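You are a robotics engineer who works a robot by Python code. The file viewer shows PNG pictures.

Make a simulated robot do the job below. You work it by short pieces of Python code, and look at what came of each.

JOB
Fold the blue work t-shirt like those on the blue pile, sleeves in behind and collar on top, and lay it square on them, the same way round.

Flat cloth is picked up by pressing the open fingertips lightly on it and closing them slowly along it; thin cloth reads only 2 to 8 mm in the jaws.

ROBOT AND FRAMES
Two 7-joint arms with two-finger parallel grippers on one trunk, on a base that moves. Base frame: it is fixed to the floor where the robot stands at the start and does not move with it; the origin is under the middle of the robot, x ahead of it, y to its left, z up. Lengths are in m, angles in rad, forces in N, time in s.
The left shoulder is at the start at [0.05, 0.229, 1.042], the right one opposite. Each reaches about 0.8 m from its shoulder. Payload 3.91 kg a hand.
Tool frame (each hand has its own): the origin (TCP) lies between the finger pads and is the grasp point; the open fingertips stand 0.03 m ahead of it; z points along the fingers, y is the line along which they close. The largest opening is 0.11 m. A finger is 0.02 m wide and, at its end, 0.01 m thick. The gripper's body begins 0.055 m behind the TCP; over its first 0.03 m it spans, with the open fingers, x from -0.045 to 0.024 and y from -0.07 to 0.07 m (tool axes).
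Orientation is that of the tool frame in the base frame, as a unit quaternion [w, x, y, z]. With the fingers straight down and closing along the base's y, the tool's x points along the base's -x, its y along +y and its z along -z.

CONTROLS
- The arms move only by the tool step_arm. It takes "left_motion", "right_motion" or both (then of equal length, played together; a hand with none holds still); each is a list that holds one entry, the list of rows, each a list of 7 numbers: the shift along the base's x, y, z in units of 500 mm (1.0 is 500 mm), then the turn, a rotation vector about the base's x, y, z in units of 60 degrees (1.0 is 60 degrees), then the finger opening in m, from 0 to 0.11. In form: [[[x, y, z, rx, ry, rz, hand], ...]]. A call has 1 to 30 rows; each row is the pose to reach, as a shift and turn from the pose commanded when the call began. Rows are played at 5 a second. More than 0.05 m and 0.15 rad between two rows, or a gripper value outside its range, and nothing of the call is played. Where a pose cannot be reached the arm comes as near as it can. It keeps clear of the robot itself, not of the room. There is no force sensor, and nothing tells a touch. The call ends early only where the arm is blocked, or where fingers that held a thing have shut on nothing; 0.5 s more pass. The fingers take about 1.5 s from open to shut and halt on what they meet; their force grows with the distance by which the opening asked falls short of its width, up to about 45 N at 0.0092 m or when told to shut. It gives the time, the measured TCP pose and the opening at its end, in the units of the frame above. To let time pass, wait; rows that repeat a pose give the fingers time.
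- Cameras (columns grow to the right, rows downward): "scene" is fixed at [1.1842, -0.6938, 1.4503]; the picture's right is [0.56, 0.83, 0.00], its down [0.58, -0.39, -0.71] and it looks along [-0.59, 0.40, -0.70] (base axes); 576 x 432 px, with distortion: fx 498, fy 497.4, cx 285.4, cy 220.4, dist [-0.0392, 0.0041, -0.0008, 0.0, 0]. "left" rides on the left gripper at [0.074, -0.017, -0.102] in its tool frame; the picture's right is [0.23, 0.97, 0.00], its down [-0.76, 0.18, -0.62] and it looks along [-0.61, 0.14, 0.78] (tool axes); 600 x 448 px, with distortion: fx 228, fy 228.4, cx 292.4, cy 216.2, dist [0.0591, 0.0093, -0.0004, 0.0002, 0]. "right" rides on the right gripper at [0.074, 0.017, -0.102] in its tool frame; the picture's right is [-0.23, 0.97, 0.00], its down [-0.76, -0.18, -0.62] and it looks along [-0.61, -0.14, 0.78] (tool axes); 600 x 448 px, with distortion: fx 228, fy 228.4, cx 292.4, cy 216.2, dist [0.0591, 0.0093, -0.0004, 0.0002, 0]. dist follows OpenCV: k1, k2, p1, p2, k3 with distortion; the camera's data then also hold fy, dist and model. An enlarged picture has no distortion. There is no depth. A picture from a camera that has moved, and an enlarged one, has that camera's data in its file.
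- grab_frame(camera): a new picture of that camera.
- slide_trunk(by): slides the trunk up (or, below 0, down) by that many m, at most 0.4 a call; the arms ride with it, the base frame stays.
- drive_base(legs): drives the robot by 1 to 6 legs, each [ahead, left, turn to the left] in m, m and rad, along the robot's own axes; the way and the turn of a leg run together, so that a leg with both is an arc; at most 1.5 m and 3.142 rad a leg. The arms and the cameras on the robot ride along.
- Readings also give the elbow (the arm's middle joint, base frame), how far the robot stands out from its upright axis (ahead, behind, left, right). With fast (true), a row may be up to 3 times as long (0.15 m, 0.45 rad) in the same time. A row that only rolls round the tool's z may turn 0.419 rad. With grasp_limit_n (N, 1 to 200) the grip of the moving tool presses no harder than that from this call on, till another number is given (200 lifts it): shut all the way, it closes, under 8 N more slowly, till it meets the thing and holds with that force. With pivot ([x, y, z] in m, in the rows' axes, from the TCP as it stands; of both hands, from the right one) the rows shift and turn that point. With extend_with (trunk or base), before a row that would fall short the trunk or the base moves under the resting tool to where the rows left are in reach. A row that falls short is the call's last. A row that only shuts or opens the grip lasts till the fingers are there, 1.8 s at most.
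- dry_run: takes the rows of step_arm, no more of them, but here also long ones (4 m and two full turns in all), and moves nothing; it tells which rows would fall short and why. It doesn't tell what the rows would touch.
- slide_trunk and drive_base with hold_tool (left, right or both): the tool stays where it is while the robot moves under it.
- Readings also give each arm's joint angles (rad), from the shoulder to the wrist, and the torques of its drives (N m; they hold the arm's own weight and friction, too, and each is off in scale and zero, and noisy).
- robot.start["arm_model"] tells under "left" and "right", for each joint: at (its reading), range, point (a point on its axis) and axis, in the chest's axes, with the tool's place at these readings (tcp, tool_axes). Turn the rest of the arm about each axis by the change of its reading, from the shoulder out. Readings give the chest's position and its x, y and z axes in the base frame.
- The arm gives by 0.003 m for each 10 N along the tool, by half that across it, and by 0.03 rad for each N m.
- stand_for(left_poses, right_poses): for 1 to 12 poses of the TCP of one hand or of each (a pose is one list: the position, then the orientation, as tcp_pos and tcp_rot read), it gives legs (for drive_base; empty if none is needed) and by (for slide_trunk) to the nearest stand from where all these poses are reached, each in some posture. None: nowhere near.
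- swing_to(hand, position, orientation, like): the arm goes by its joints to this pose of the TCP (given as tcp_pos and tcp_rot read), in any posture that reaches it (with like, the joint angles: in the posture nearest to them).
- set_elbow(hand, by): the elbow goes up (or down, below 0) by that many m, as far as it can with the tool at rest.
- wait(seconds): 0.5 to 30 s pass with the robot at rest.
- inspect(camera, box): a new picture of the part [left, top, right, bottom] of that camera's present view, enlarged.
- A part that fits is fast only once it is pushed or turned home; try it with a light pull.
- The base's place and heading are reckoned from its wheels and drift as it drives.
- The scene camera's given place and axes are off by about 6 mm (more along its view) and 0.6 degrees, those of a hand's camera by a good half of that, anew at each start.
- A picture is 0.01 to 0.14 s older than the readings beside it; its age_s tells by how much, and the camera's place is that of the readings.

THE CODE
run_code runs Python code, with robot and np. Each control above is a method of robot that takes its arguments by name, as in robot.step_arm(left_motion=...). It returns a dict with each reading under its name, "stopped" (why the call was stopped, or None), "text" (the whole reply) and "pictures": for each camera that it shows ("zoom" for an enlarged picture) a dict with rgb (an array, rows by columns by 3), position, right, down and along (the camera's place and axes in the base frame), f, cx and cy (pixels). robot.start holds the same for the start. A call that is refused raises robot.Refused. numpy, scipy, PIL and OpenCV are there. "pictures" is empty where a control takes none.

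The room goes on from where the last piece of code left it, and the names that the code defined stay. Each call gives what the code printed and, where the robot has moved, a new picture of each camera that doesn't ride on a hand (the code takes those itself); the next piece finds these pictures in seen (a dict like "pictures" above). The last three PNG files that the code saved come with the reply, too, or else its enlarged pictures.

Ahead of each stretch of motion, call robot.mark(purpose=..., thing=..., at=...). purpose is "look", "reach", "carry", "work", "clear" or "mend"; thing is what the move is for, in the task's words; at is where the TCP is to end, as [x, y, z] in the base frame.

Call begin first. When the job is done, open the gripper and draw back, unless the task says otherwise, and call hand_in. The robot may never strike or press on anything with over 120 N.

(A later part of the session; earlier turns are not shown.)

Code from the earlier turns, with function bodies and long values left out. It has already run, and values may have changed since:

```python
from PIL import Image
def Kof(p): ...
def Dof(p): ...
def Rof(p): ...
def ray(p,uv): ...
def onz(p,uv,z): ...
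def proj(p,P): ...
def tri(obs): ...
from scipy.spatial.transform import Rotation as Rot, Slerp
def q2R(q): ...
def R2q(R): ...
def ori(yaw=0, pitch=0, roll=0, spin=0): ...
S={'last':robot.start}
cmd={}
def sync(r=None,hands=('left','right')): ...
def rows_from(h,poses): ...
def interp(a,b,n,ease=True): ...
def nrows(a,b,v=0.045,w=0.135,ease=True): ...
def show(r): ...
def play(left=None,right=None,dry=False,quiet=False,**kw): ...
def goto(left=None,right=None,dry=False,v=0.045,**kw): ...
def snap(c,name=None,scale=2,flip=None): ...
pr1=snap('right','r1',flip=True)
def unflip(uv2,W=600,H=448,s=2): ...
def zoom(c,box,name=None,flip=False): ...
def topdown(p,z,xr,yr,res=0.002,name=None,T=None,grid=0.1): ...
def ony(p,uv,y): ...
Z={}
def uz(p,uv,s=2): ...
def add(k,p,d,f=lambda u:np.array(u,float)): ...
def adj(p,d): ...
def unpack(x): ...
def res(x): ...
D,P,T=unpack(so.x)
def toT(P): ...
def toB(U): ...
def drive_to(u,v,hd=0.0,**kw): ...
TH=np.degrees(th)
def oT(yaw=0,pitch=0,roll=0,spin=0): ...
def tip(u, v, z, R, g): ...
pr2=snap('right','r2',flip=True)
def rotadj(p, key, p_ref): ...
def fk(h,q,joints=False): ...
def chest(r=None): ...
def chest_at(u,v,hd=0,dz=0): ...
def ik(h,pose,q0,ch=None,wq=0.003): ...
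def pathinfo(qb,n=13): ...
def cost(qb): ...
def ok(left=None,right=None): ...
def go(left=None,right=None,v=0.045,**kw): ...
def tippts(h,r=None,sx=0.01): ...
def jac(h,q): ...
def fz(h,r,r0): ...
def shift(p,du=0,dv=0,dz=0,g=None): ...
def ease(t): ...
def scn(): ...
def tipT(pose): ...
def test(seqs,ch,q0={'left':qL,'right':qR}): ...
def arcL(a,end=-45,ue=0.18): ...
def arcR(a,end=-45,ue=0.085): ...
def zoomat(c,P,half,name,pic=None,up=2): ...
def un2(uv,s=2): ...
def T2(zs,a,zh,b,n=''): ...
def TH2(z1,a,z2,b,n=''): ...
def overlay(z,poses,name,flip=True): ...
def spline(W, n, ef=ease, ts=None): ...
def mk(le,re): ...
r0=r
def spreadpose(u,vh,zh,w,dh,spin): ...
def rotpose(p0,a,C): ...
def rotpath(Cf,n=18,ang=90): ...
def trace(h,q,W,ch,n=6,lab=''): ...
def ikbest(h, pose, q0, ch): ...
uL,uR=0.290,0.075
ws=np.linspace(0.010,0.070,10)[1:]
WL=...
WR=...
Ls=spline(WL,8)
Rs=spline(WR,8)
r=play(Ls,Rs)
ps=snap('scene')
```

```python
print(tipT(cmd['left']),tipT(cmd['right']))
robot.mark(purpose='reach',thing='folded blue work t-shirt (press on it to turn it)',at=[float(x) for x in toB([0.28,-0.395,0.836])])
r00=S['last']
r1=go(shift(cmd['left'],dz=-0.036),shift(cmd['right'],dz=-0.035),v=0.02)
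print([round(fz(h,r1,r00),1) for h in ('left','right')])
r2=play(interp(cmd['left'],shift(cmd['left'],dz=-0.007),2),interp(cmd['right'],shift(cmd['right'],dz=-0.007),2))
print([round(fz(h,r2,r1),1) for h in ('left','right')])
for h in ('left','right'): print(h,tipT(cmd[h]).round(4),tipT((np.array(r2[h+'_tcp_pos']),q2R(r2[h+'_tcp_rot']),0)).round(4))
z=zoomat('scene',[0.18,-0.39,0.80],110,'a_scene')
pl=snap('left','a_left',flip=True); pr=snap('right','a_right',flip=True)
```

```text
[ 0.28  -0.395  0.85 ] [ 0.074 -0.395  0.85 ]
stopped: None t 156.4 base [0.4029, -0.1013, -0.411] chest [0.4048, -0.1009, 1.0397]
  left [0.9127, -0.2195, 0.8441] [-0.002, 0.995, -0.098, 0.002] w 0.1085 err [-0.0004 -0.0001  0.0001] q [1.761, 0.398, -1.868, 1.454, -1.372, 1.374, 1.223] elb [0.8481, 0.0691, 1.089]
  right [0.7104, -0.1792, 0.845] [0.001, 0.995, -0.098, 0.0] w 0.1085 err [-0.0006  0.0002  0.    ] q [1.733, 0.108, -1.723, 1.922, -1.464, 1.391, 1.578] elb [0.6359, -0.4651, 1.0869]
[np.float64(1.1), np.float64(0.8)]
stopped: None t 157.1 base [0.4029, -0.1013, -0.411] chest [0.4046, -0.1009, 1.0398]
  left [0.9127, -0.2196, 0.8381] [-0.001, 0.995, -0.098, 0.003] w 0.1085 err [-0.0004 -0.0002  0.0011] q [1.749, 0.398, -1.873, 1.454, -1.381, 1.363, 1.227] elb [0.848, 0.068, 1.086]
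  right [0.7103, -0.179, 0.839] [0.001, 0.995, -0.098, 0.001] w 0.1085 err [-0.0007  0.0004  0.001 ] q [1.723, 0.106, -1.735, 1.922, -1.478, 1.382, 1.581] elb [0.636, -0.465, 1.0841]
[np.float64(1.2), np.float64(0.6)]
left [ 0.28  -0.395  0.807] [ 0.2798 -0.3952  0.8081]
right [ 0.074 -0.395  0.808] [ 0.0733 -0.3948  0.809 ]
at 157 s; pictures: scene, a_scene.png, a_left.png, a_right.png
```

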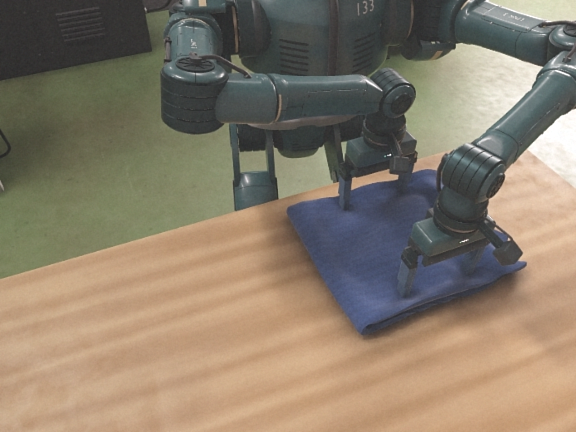

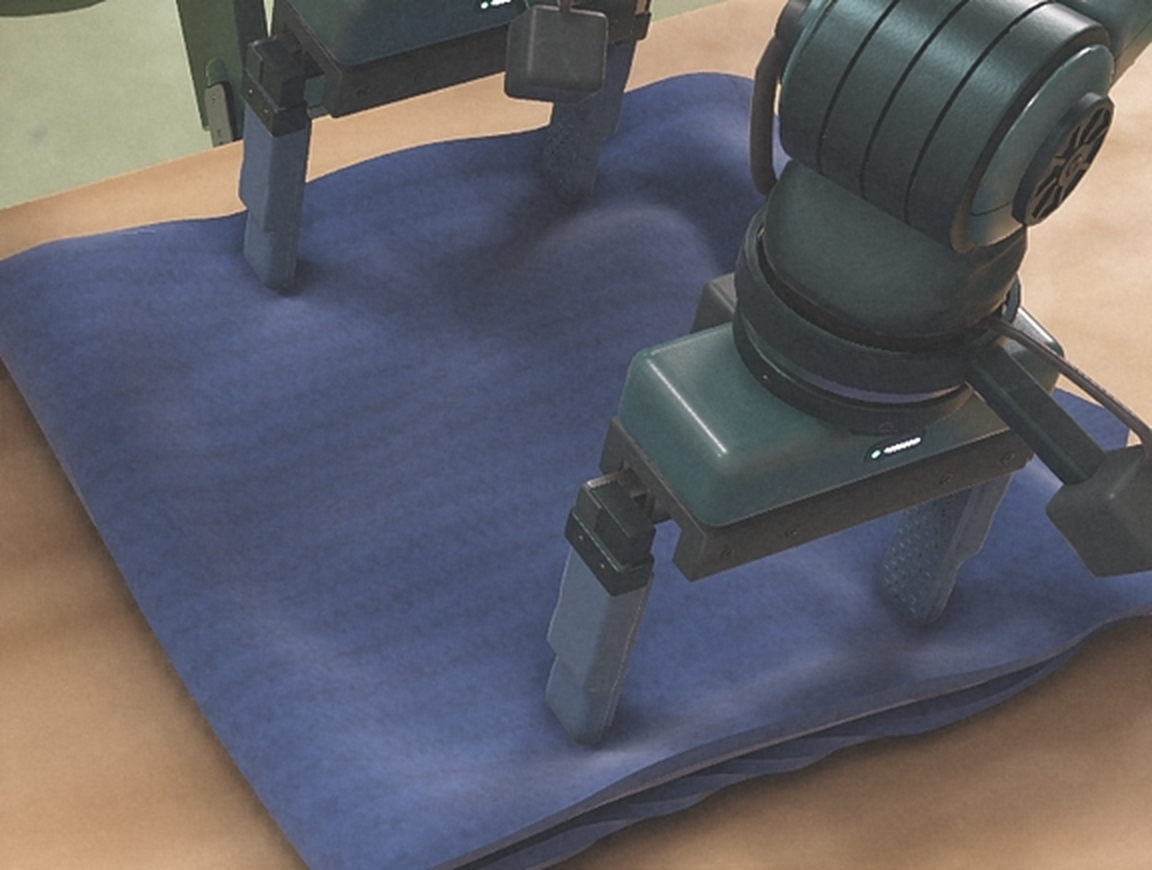

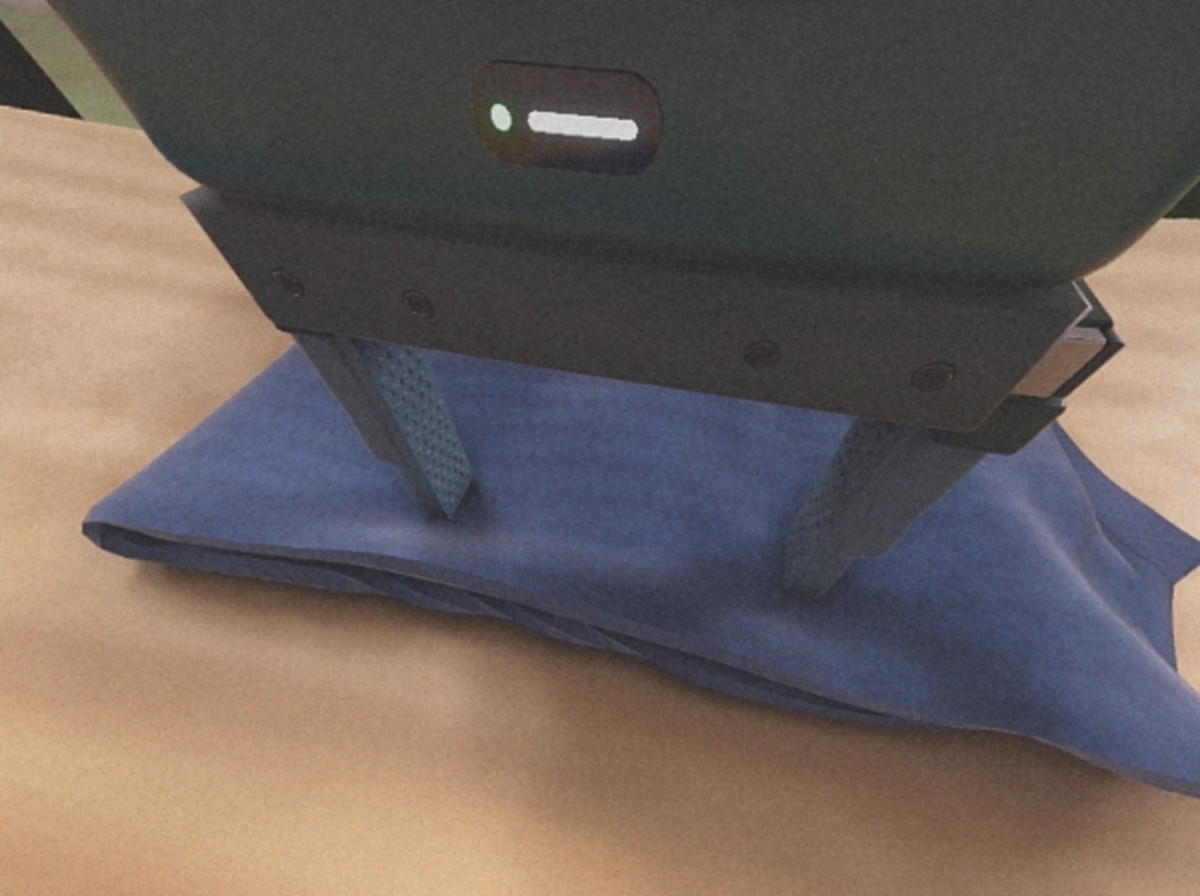

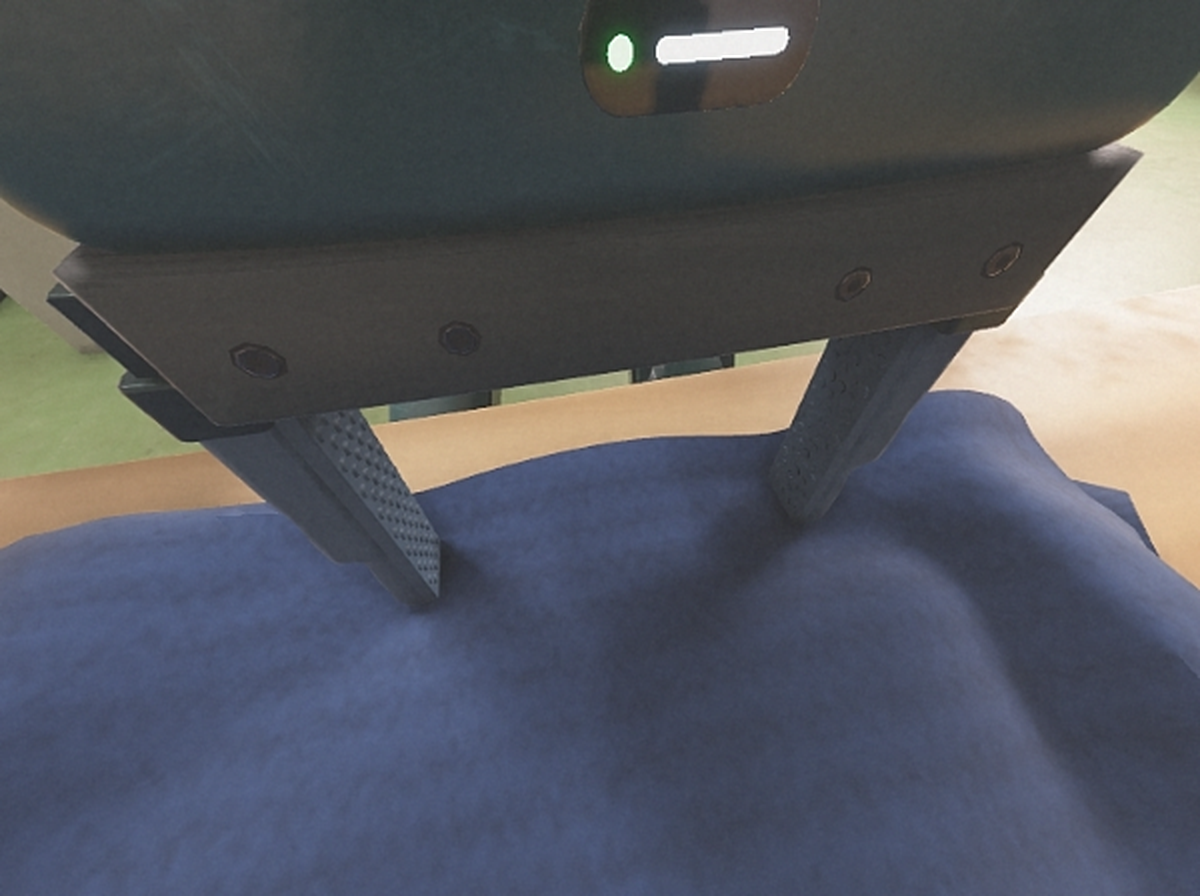

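```python
C0=np.array([0.177,-0.395])
Lp=shift(cmd['left'],dz=-0.0025); Rp=shift(cmd['right'],dz=-0.0025)
sv=dict(cmd); cmd['left']=Lp; cmd['right']=Rp
LsR,RsR=rotpath((0.112,-0.44),n=18,ang=90)
cmd.update(sv)
LsR=[Lp]+LsR; RsR=[Rp]+RsR
print(ok(LsR,RsR))
robot.mark(purpose='work',thing='folded blue work t-shirt (slide it round, collar end to the table edge)',at=[float(x) for x in LsR[-1][0]])
if ok(LsR,RsR):
    r=play(LsR[:8],RsR[:8])
    print([round(fz(h,r,r1),1) for h in ('left','right')])
    z=zoomat('scene',[0.18,-0.39,0.80],130,'a_scene')
    pl=snap('left','a_left',flip=True); pr=snap('right','a_right',flip=True)
```

```text
True
stopped: None t 159.2 base [0.4029, -0.1013, -0.411] chest [0.4044, -0.1007, 1.0398]
  left [0.9021, -0.1783, 0.8365] [0.002, 0.983, 0.182, 0.001] w 0.1085 err [-0.0001 -0.0005  0.002 ] q [1.787, 0.531, -1.911, 1.625, -1.395, 1.33, 1.817] elb [0.8469, 0.1099, 1.093]
  right [0.7095, -0.2505, 0.837] [-0.002, 0.983, 0.182, 0.0] w 0.1085 err [-0.0003  0.001   0.0015] q [1.709, 0.337, -1.749, 2.014, -1.506, 1.395, 0.885] elb [0.5989, -0.526, 1.0769]
[np.float64(4.2), np.float64(2.9)]
at 159 s; pictures: scene, a_scene.png, a_left.png, a_right.png
```

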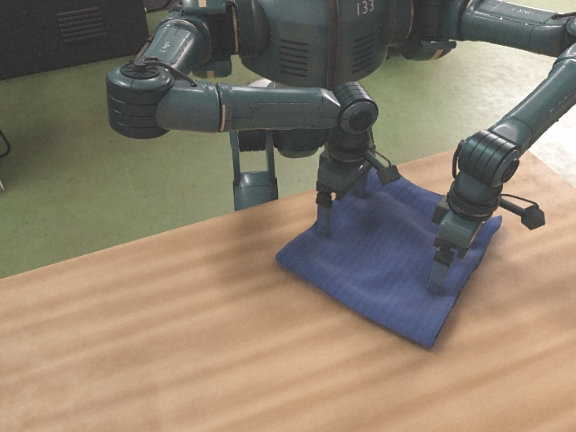

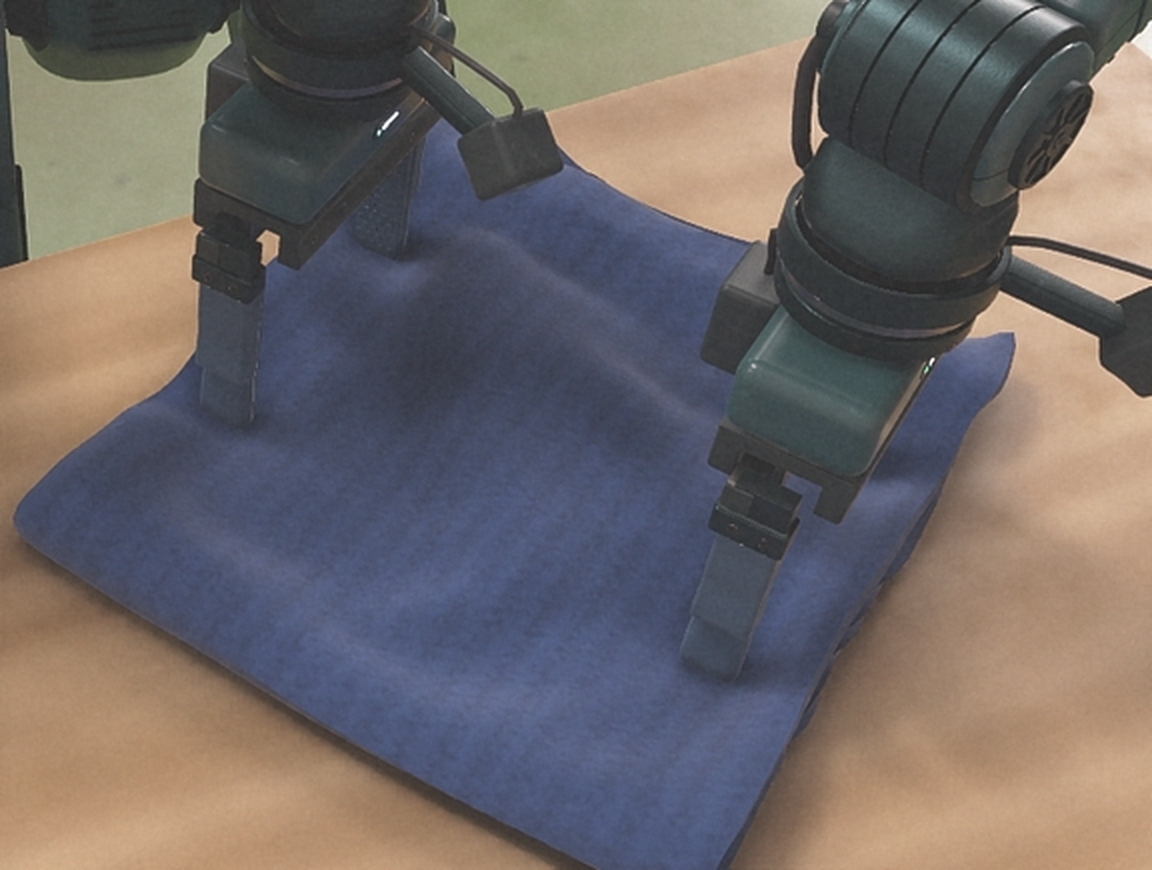

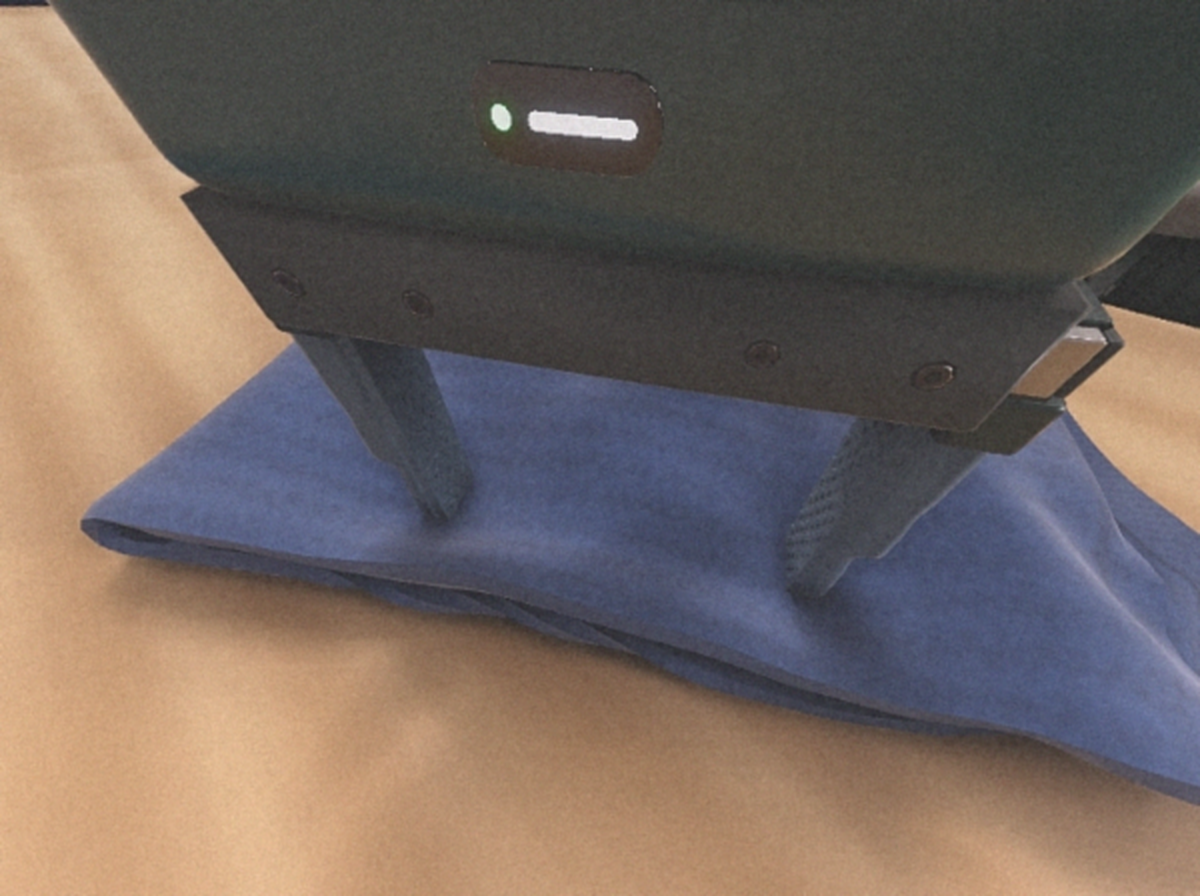

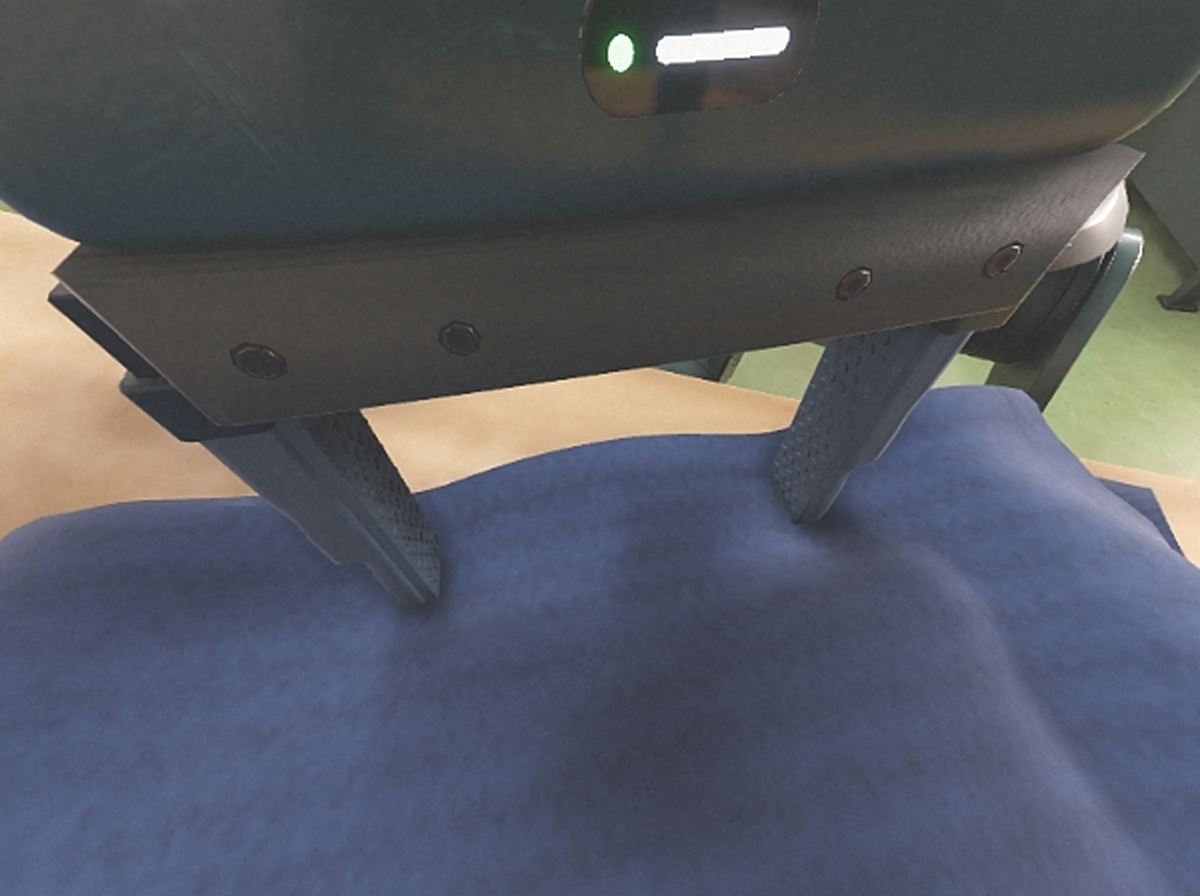

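```python
if ok(LsR[8:],RsR[8:]):
    r=play(LsR[8:],RsR[8:])
    print([round(fz(h,r,r1),1) for h in ('left','right')])
    z=zoomat('scene',[0.1,-0.44,0.80],130,'a_scene')
    pl=snap('left','a_left',flip=True); pr=snap('right','a_right',flip=True)
```

```text
stopped: None t 162.0 base [0.4029, -0.1013, -0.411] chest [0.4046, -0.1007, 1.0402]
  left [0.7605, -0.1312, 0.8374] [-0.002, 0.774, 0.633, 0.001] w 0.1085 err [ 0.001  -0.0013  0.0029] q [2.435, 0.218, -2.555, 2.203, -0.977, 0.644, 3.009] elb [0.7569, 0.0569, 1.2611]
  right [0.7192, -0.3314, 0.8371] [0.0, 0.773, 0.634, 0.001] w 0.1085 err [-0.0003  0.0006  0.0016] q [1.714, 0.562, -1.773, 2.014, -1.515, 1.405, -0.346] elb [0.549, -0.5749, 1.075]
[np.float64(17.3), np.float64(0.7)]
at 162 s; pictures: scene, a_scene.png, a_left.png, a_right.png
```

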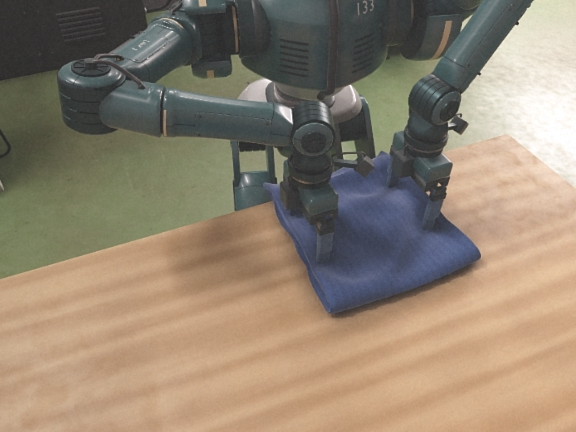

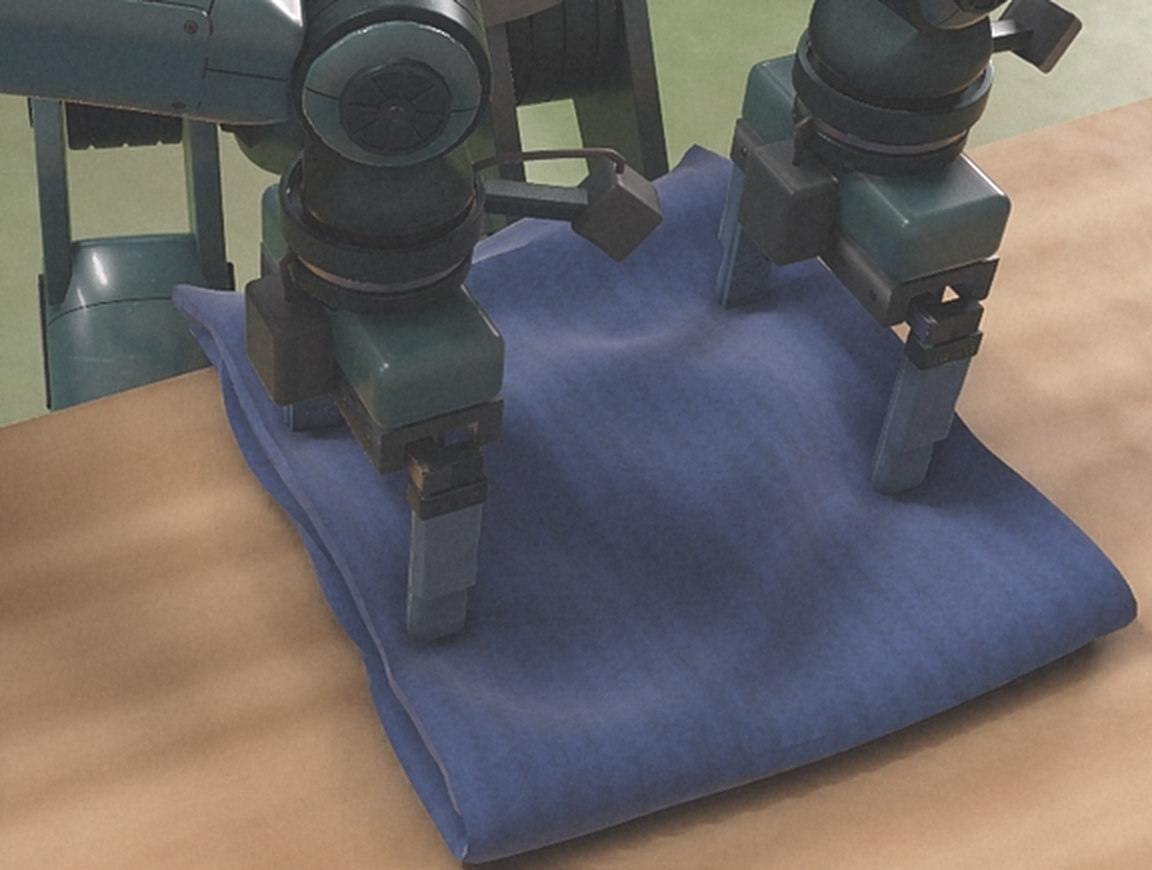

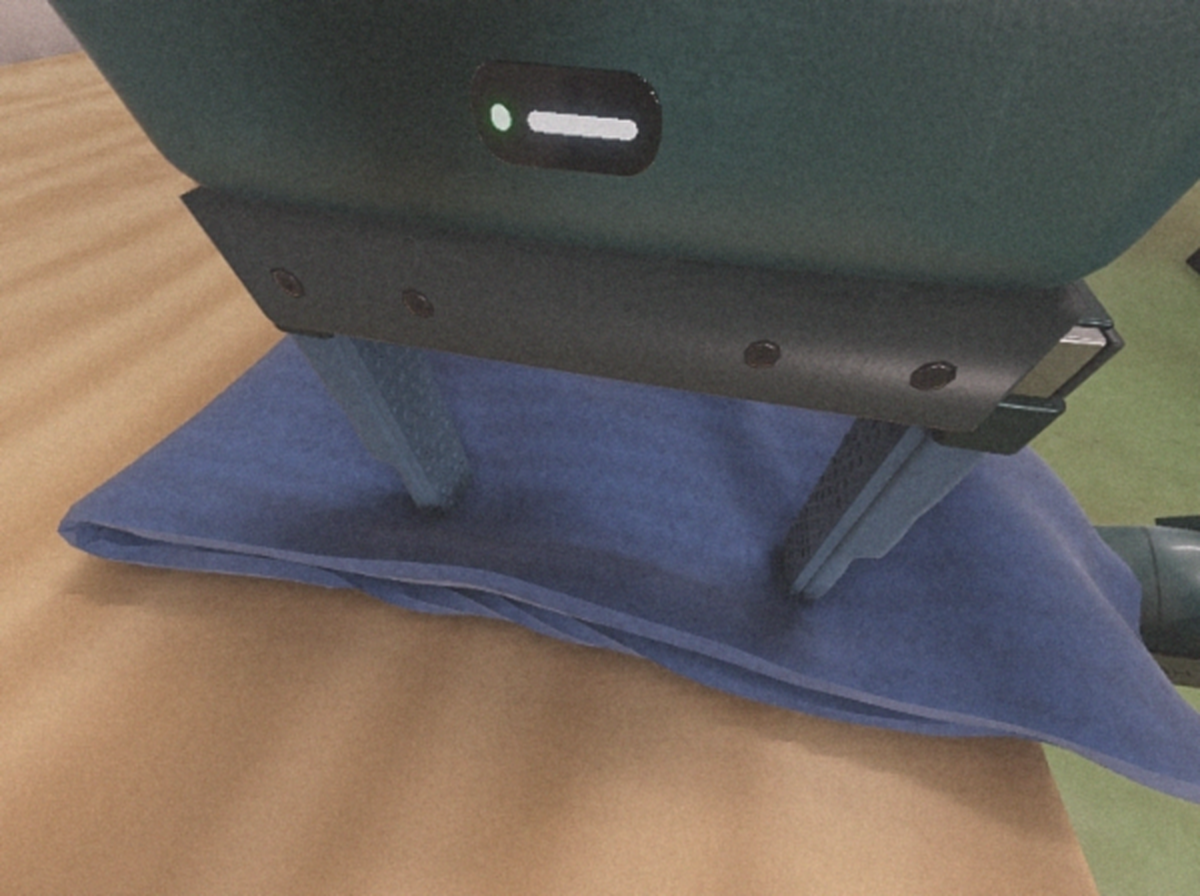

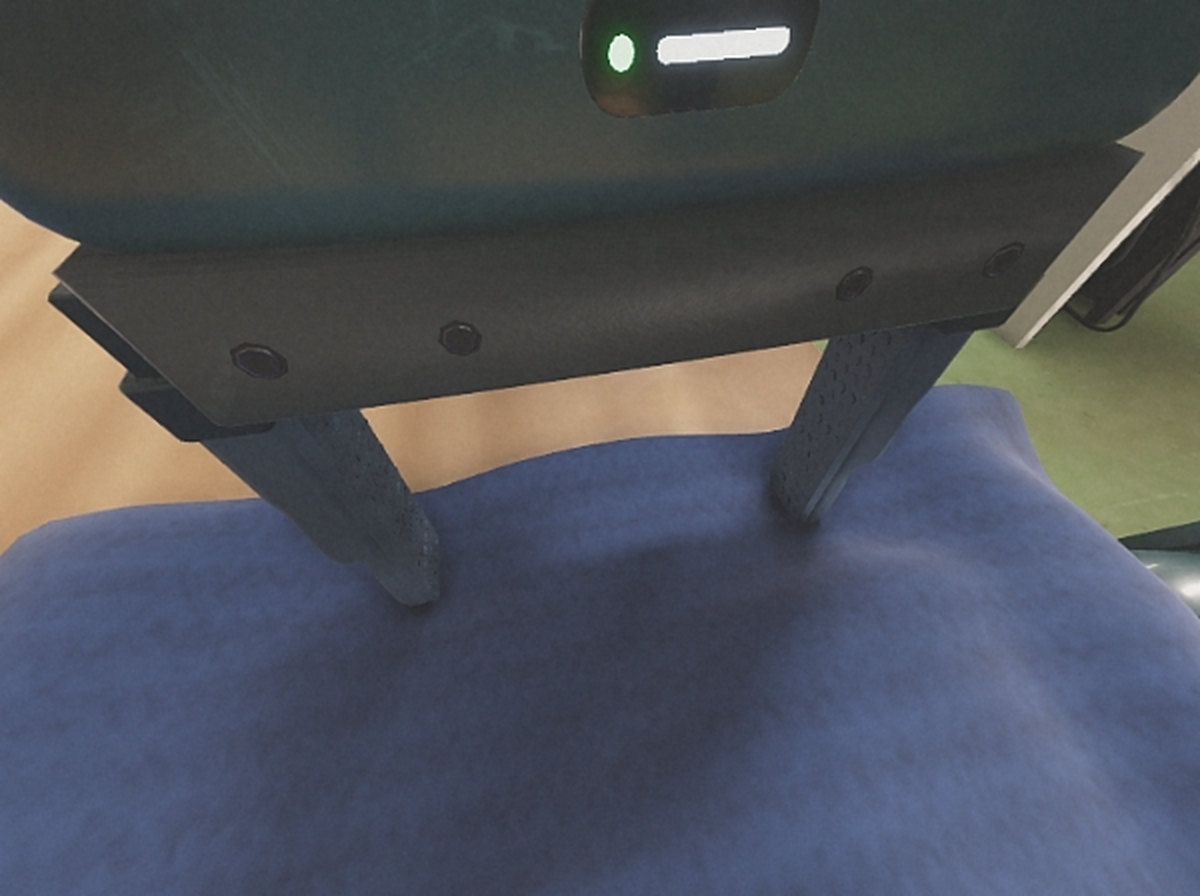

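```python
z1=zoomat('scene',[-0.02,-0.58,0.80],40,'a_s1')
z2=zoom('left',[0,20,200,170],'a_l',flip=True)
Image.open('a_l.png').resize((1200,900),Image.LANCZOS).save('a_l.png')
psa=adj(snap('scene'),D['s'])
im=topdown(psa,0.81,(-0.12,0.35),(-0.68,-0.22),0.0005,'a_td',T=toB,grid=0.05)
```

```text
at 162 s; pictures: a_s1.png, a_l.png, a_td.png
```

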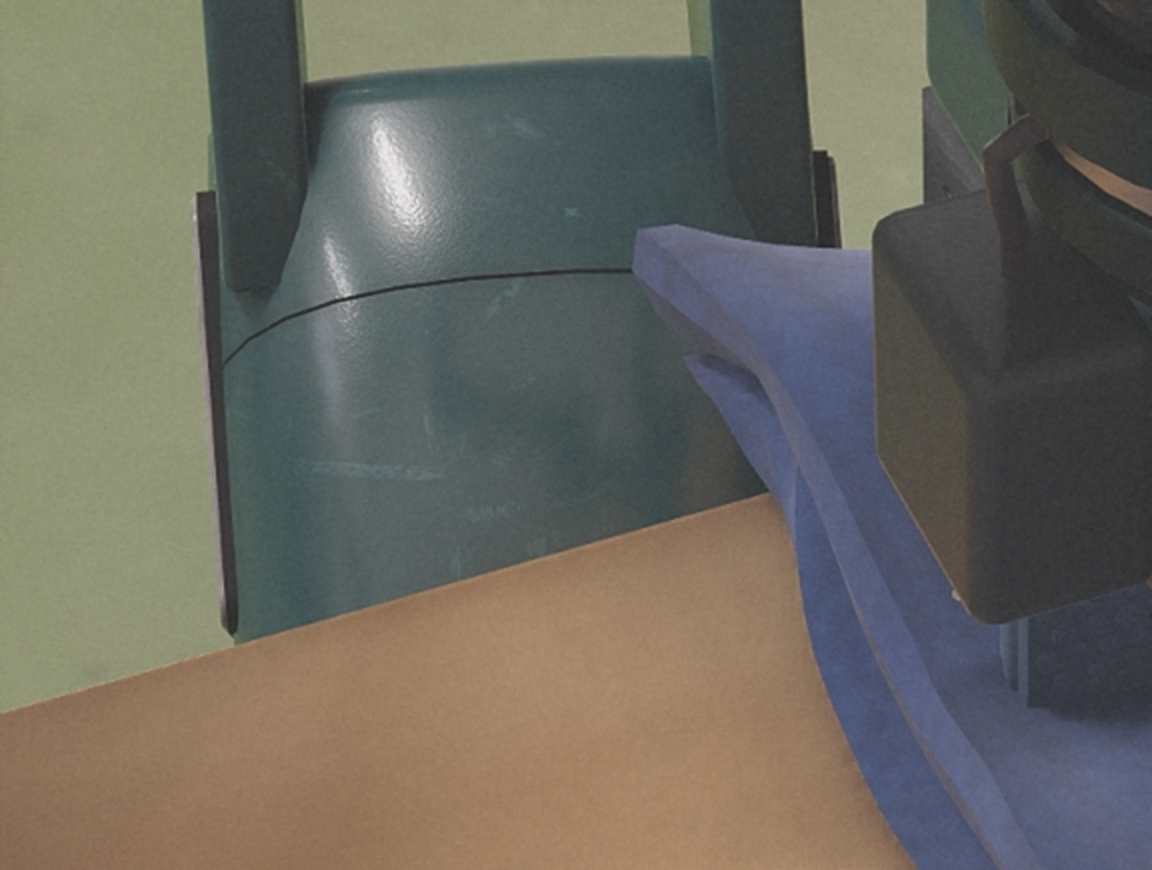

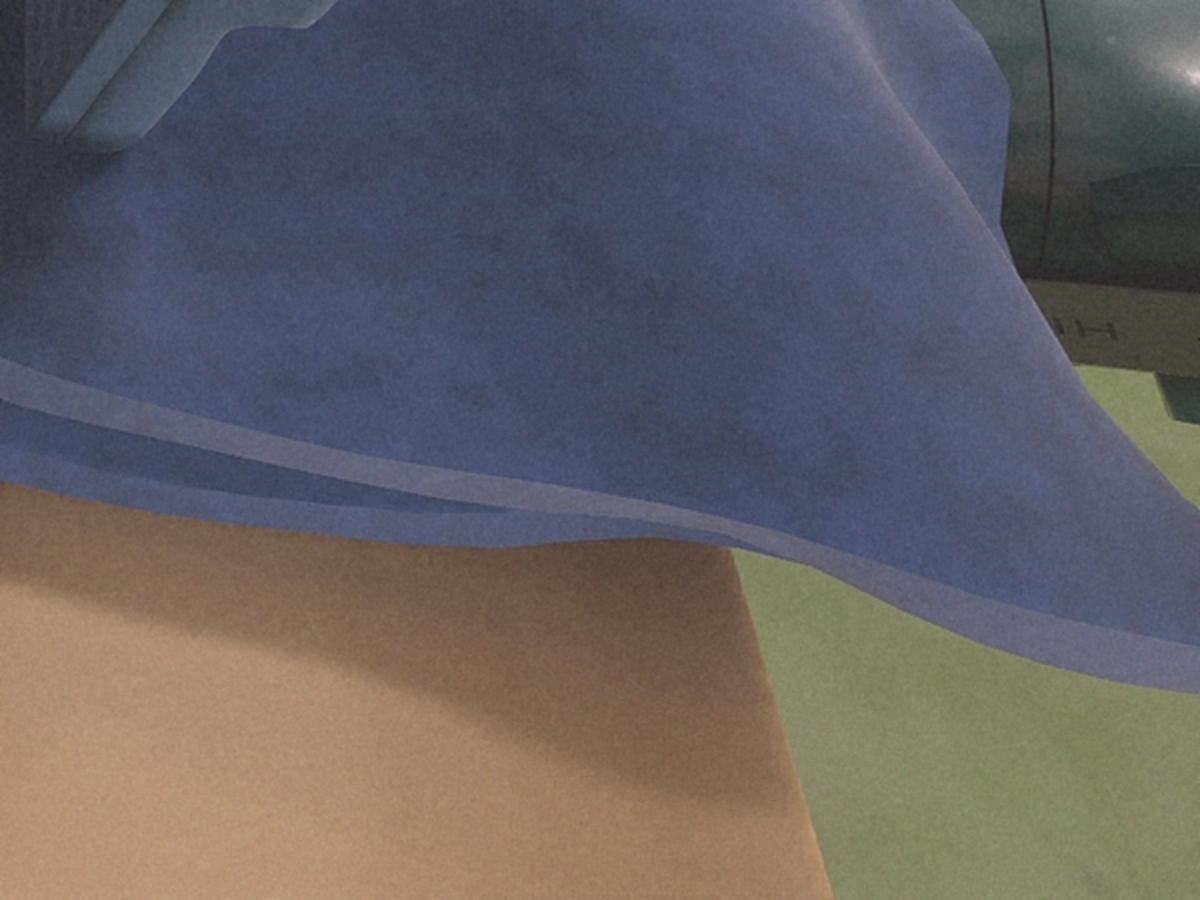

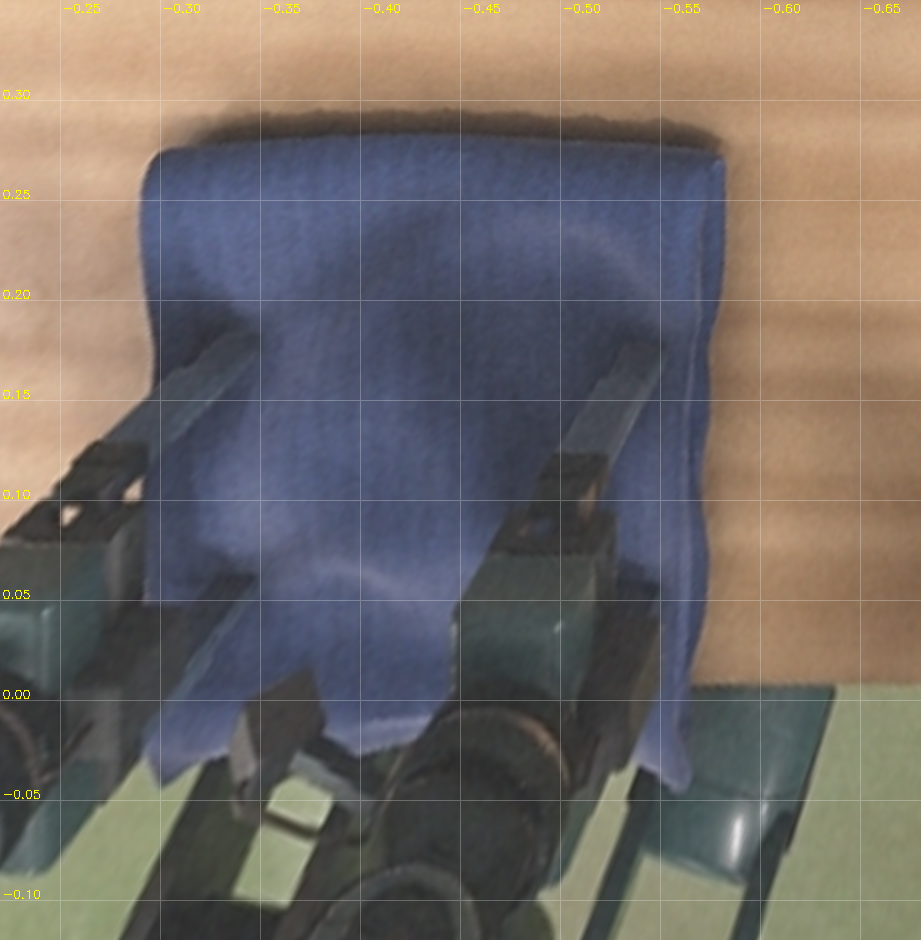

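```python
def walk(o,pre,depth=0):
    if isinstance(o,dict):
        if 'rgb' in o and 'position' in o:
            yield pre,o
        elif depth<3:
            for k,v in list(o.items()): yield from walk(v,pre+f'[{k!r}]',depth+1)
    elif isinstance(o,(list,tuple)) and depth<2 and len(o)<20:
        for k,v in enumerate(o): yield from walk(v,pre+f'[{k}]',depth+1)
allp=[]
for k,v in list(globals().items()):
    if k.startswith('_') or k in('allp',): continue
    allp+=list(walk(v,k))
allp+=list(walk(robot.start,'start'))
for n,p in allp:
    a=Rot.from_euler('z',-TH,degrees=True).apply(p['along'])
    print(n,p['rgb'].shape[:2],toT(p['position']).round(2),a.round(2),round(p['f']))
import os; print(sorted(f for f in os.listdir('.') if f.endswith('.png')))
```

```text
seen['scene'] (432, 576) [ 0.64 -0.81  1.45] [-0.66  0.28 -0.7 ] 498
pics['scene'] (432, 576) [ 0.64 -0.81  1.45] [-0.66  0.28 -0.7 ] 498
pics['left'] (448, 600) [-0.26 -0.31  1.03] [ 0.56  0.26 -0.78] 228
pics['right'] (448, 600) [-0.33 -0.61  1.11] [ 0.62 -0.02 -0.79] 228
z (435, 576) [ 0.64 -0.81  1.44] [-0.65  0.28 -0.71] 1096
pl1 (448, 600) [-0.31 -0.24  1.3 ] [ 0.92  0.08 -0.37] 228
pr1 (448, 600) [-0.24 -0.71  1.33] [ 0.74 -0.57 -0.35] 228
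zp1 (447, 600) [-0.24 -0.71  1.33] [ 0.74 -0.57 -0.35] 1086
sc (432, 576) [ 0.64 -0.81  1.45] [-0.66  0.28 -0.7 ] 498
z1 (435, 576) [ 0.64 -0.81  1.44] [-0.65  0.28 -0.71] 3584
z2 (447, 600) [ 0.1  -0.26  0.94] [ 0.14 -0.6  -0.78] 708
z3 (435, 576) [ 0.64 -0.81  1.45] [-0.66  0.28 -0.7 ] 1637
Z['pile'] (447, 600) [-0.24 -0.71  1.33] [ 0.74 -0.57 -0.35] 1176
Z['lfar'] (447, 600) [-0.31 -0.24  1.3 ] [ 0.92  0.08 -0.37] 920
Z['rfar'] (447, 600) [-0.24 -0.71  1.33] [ 0.74 -0.57 -0.35] 1012
Z['pile2'] (447, 600) [-0.18 -1.13  1.33] [ 0.62 -0.7  -0.35] 790
Z['pile2l'] (447, 600) [-0.16 -0.65  1.3 ] [ 0.92 -0.1  -0.37] 894
pp (447, 600) [-0.24 -0.72  1.33] [ 0.75 -0.56 -0.34] 1176
pl2 (448, 600) [-0.16 -0.65  1.3 ] [ 0.92 -0.1  -0.37] 228
pr2 (448, 600) [-0.18 -1.13  1.33] [ 0.62 -0.7  -0.35] 228
qz (447, 600) [-0.18 -1.13  1.33] [ 0.63 -0.7  -0.34] 790
pl3 (448, 600) [-0.07 -0.55  0.95] [ 0.73  0.47 -0.49] 228
pr3 (448, 600) [ 0.01 -0.91  0.93] [ 0.86 -0.15 -0.49] 228
sc3 (432, 576) [ 0.64 -0.81  1.45] [-0.66  0.28 -0.7 ] 498
pl4 (448, 600) [ 0.35 -0.38  0.98] [-0.6  -0.14 -0.78] 228
pr4 (448, 600) [ 0.15 -0.41  0.98] [-0.61  0.14 -0.78] 228
s5 (432, 576) [ 0.64 -0.81  1.45] [-0.66  0.28 -0.7 ] 498
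za (435, 576) [ 0.64 -0.81  1.44] [-0.65  0.28 -0.71] 1567
zb (447, 600) [ 0.36 -0.25  0.94] [-0.6  -0.16 -0.78] 462
zc (435, 576) [ 0.64 -0.81  1.44] [-0.65  0.28 -0.71] 2923
zd (447, 600) [ 0.15 -0.29  0.94] [-0.61  0.12 -0.78] 462
zb2 (447, 600) [ 0.12 -0.51  1.01] [-0.09  0.62 -0.78] 631
zd2 (447, 600) [ 0.03 -0.89  0.99] [ 0.56 -0.27 -0.78] 690
zb3 (447, 600) [ 0.36 -0.88  0.93] [-0.61 -0.14 -0.78] 574
zd3 (447, 600) [ 0.16 -0.91  0.93] [-0.61  0.14 -0.78] 574
za3 (435, 576) [ 0.64 -0.81  1.44] [-0.65  0.28 -0.71] 2978
s6 (432, 576) [ 0.64 -0.81  1.45] [-0.66  0.28 -0.7 ] 498
ps (432, 576) [ 0.64 -0.81  1.45] [-0.66  0.28 -0.7 ] 498
psa (432, 576) [ 0.64 -0.81  1.44] [-0.65  0.28 -0.71] 498
pl (448, 600) [ 0.1  -0.26  0.94] [ 0.14 -0.6  -0.78] 228
pr (448, 600) [ 0.13 -0.47  0.94] [-0.14 -0.61 -0.78] 228
start['pictures']['scene'] (432, 576) [ 0.64 -0.81  1.45] [-0.66  0.28 -0.7 ] 498
start['pictures']['right'] (448, 600) [-0.33 -0.61  1.11] [ 0.62 -0.02 -0.79] 228
start['pictures']['left'] (448, 600) [-0.26 -0.31  1.03] [ 0.56  0.26 -0.78] 228
['a.png', 'a_l.png', 'a_left.png', 'a_right.png', 'a_s1.png', 'a_scene.png', 'a_td.png', 'b.png', 'c.png', 'd.png', 'l.png', 'l1.png', 'l2.png', 'left0.png', 'r.png', 'r1.png', 'r2.png', 'right0.png', 's.png', 's2.png', 'scene0.png', 't.png', 'tl.png', 'tr.png', 'ts.png', 'z1.png', 'z2.png', 'z3.png', 'zp.png']
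at 162 s; pictures: none, as the robot has not moved
```

```python
Image.fromarray(pr2['rgb']).resize((1200,896),Image.LANCZOS).save('b1.png')
Image.fromarray(Z['pile2']['rgb']).resize((1200,894),Image.LANCZOS).save('b2.png')
Image.fromarray(pr1['rgb']).resize((1200,896),Image.LANCZOS).save('b3.png')
```

```text
at 162 s; pictures: b1.png, b2.png, b3.png
```

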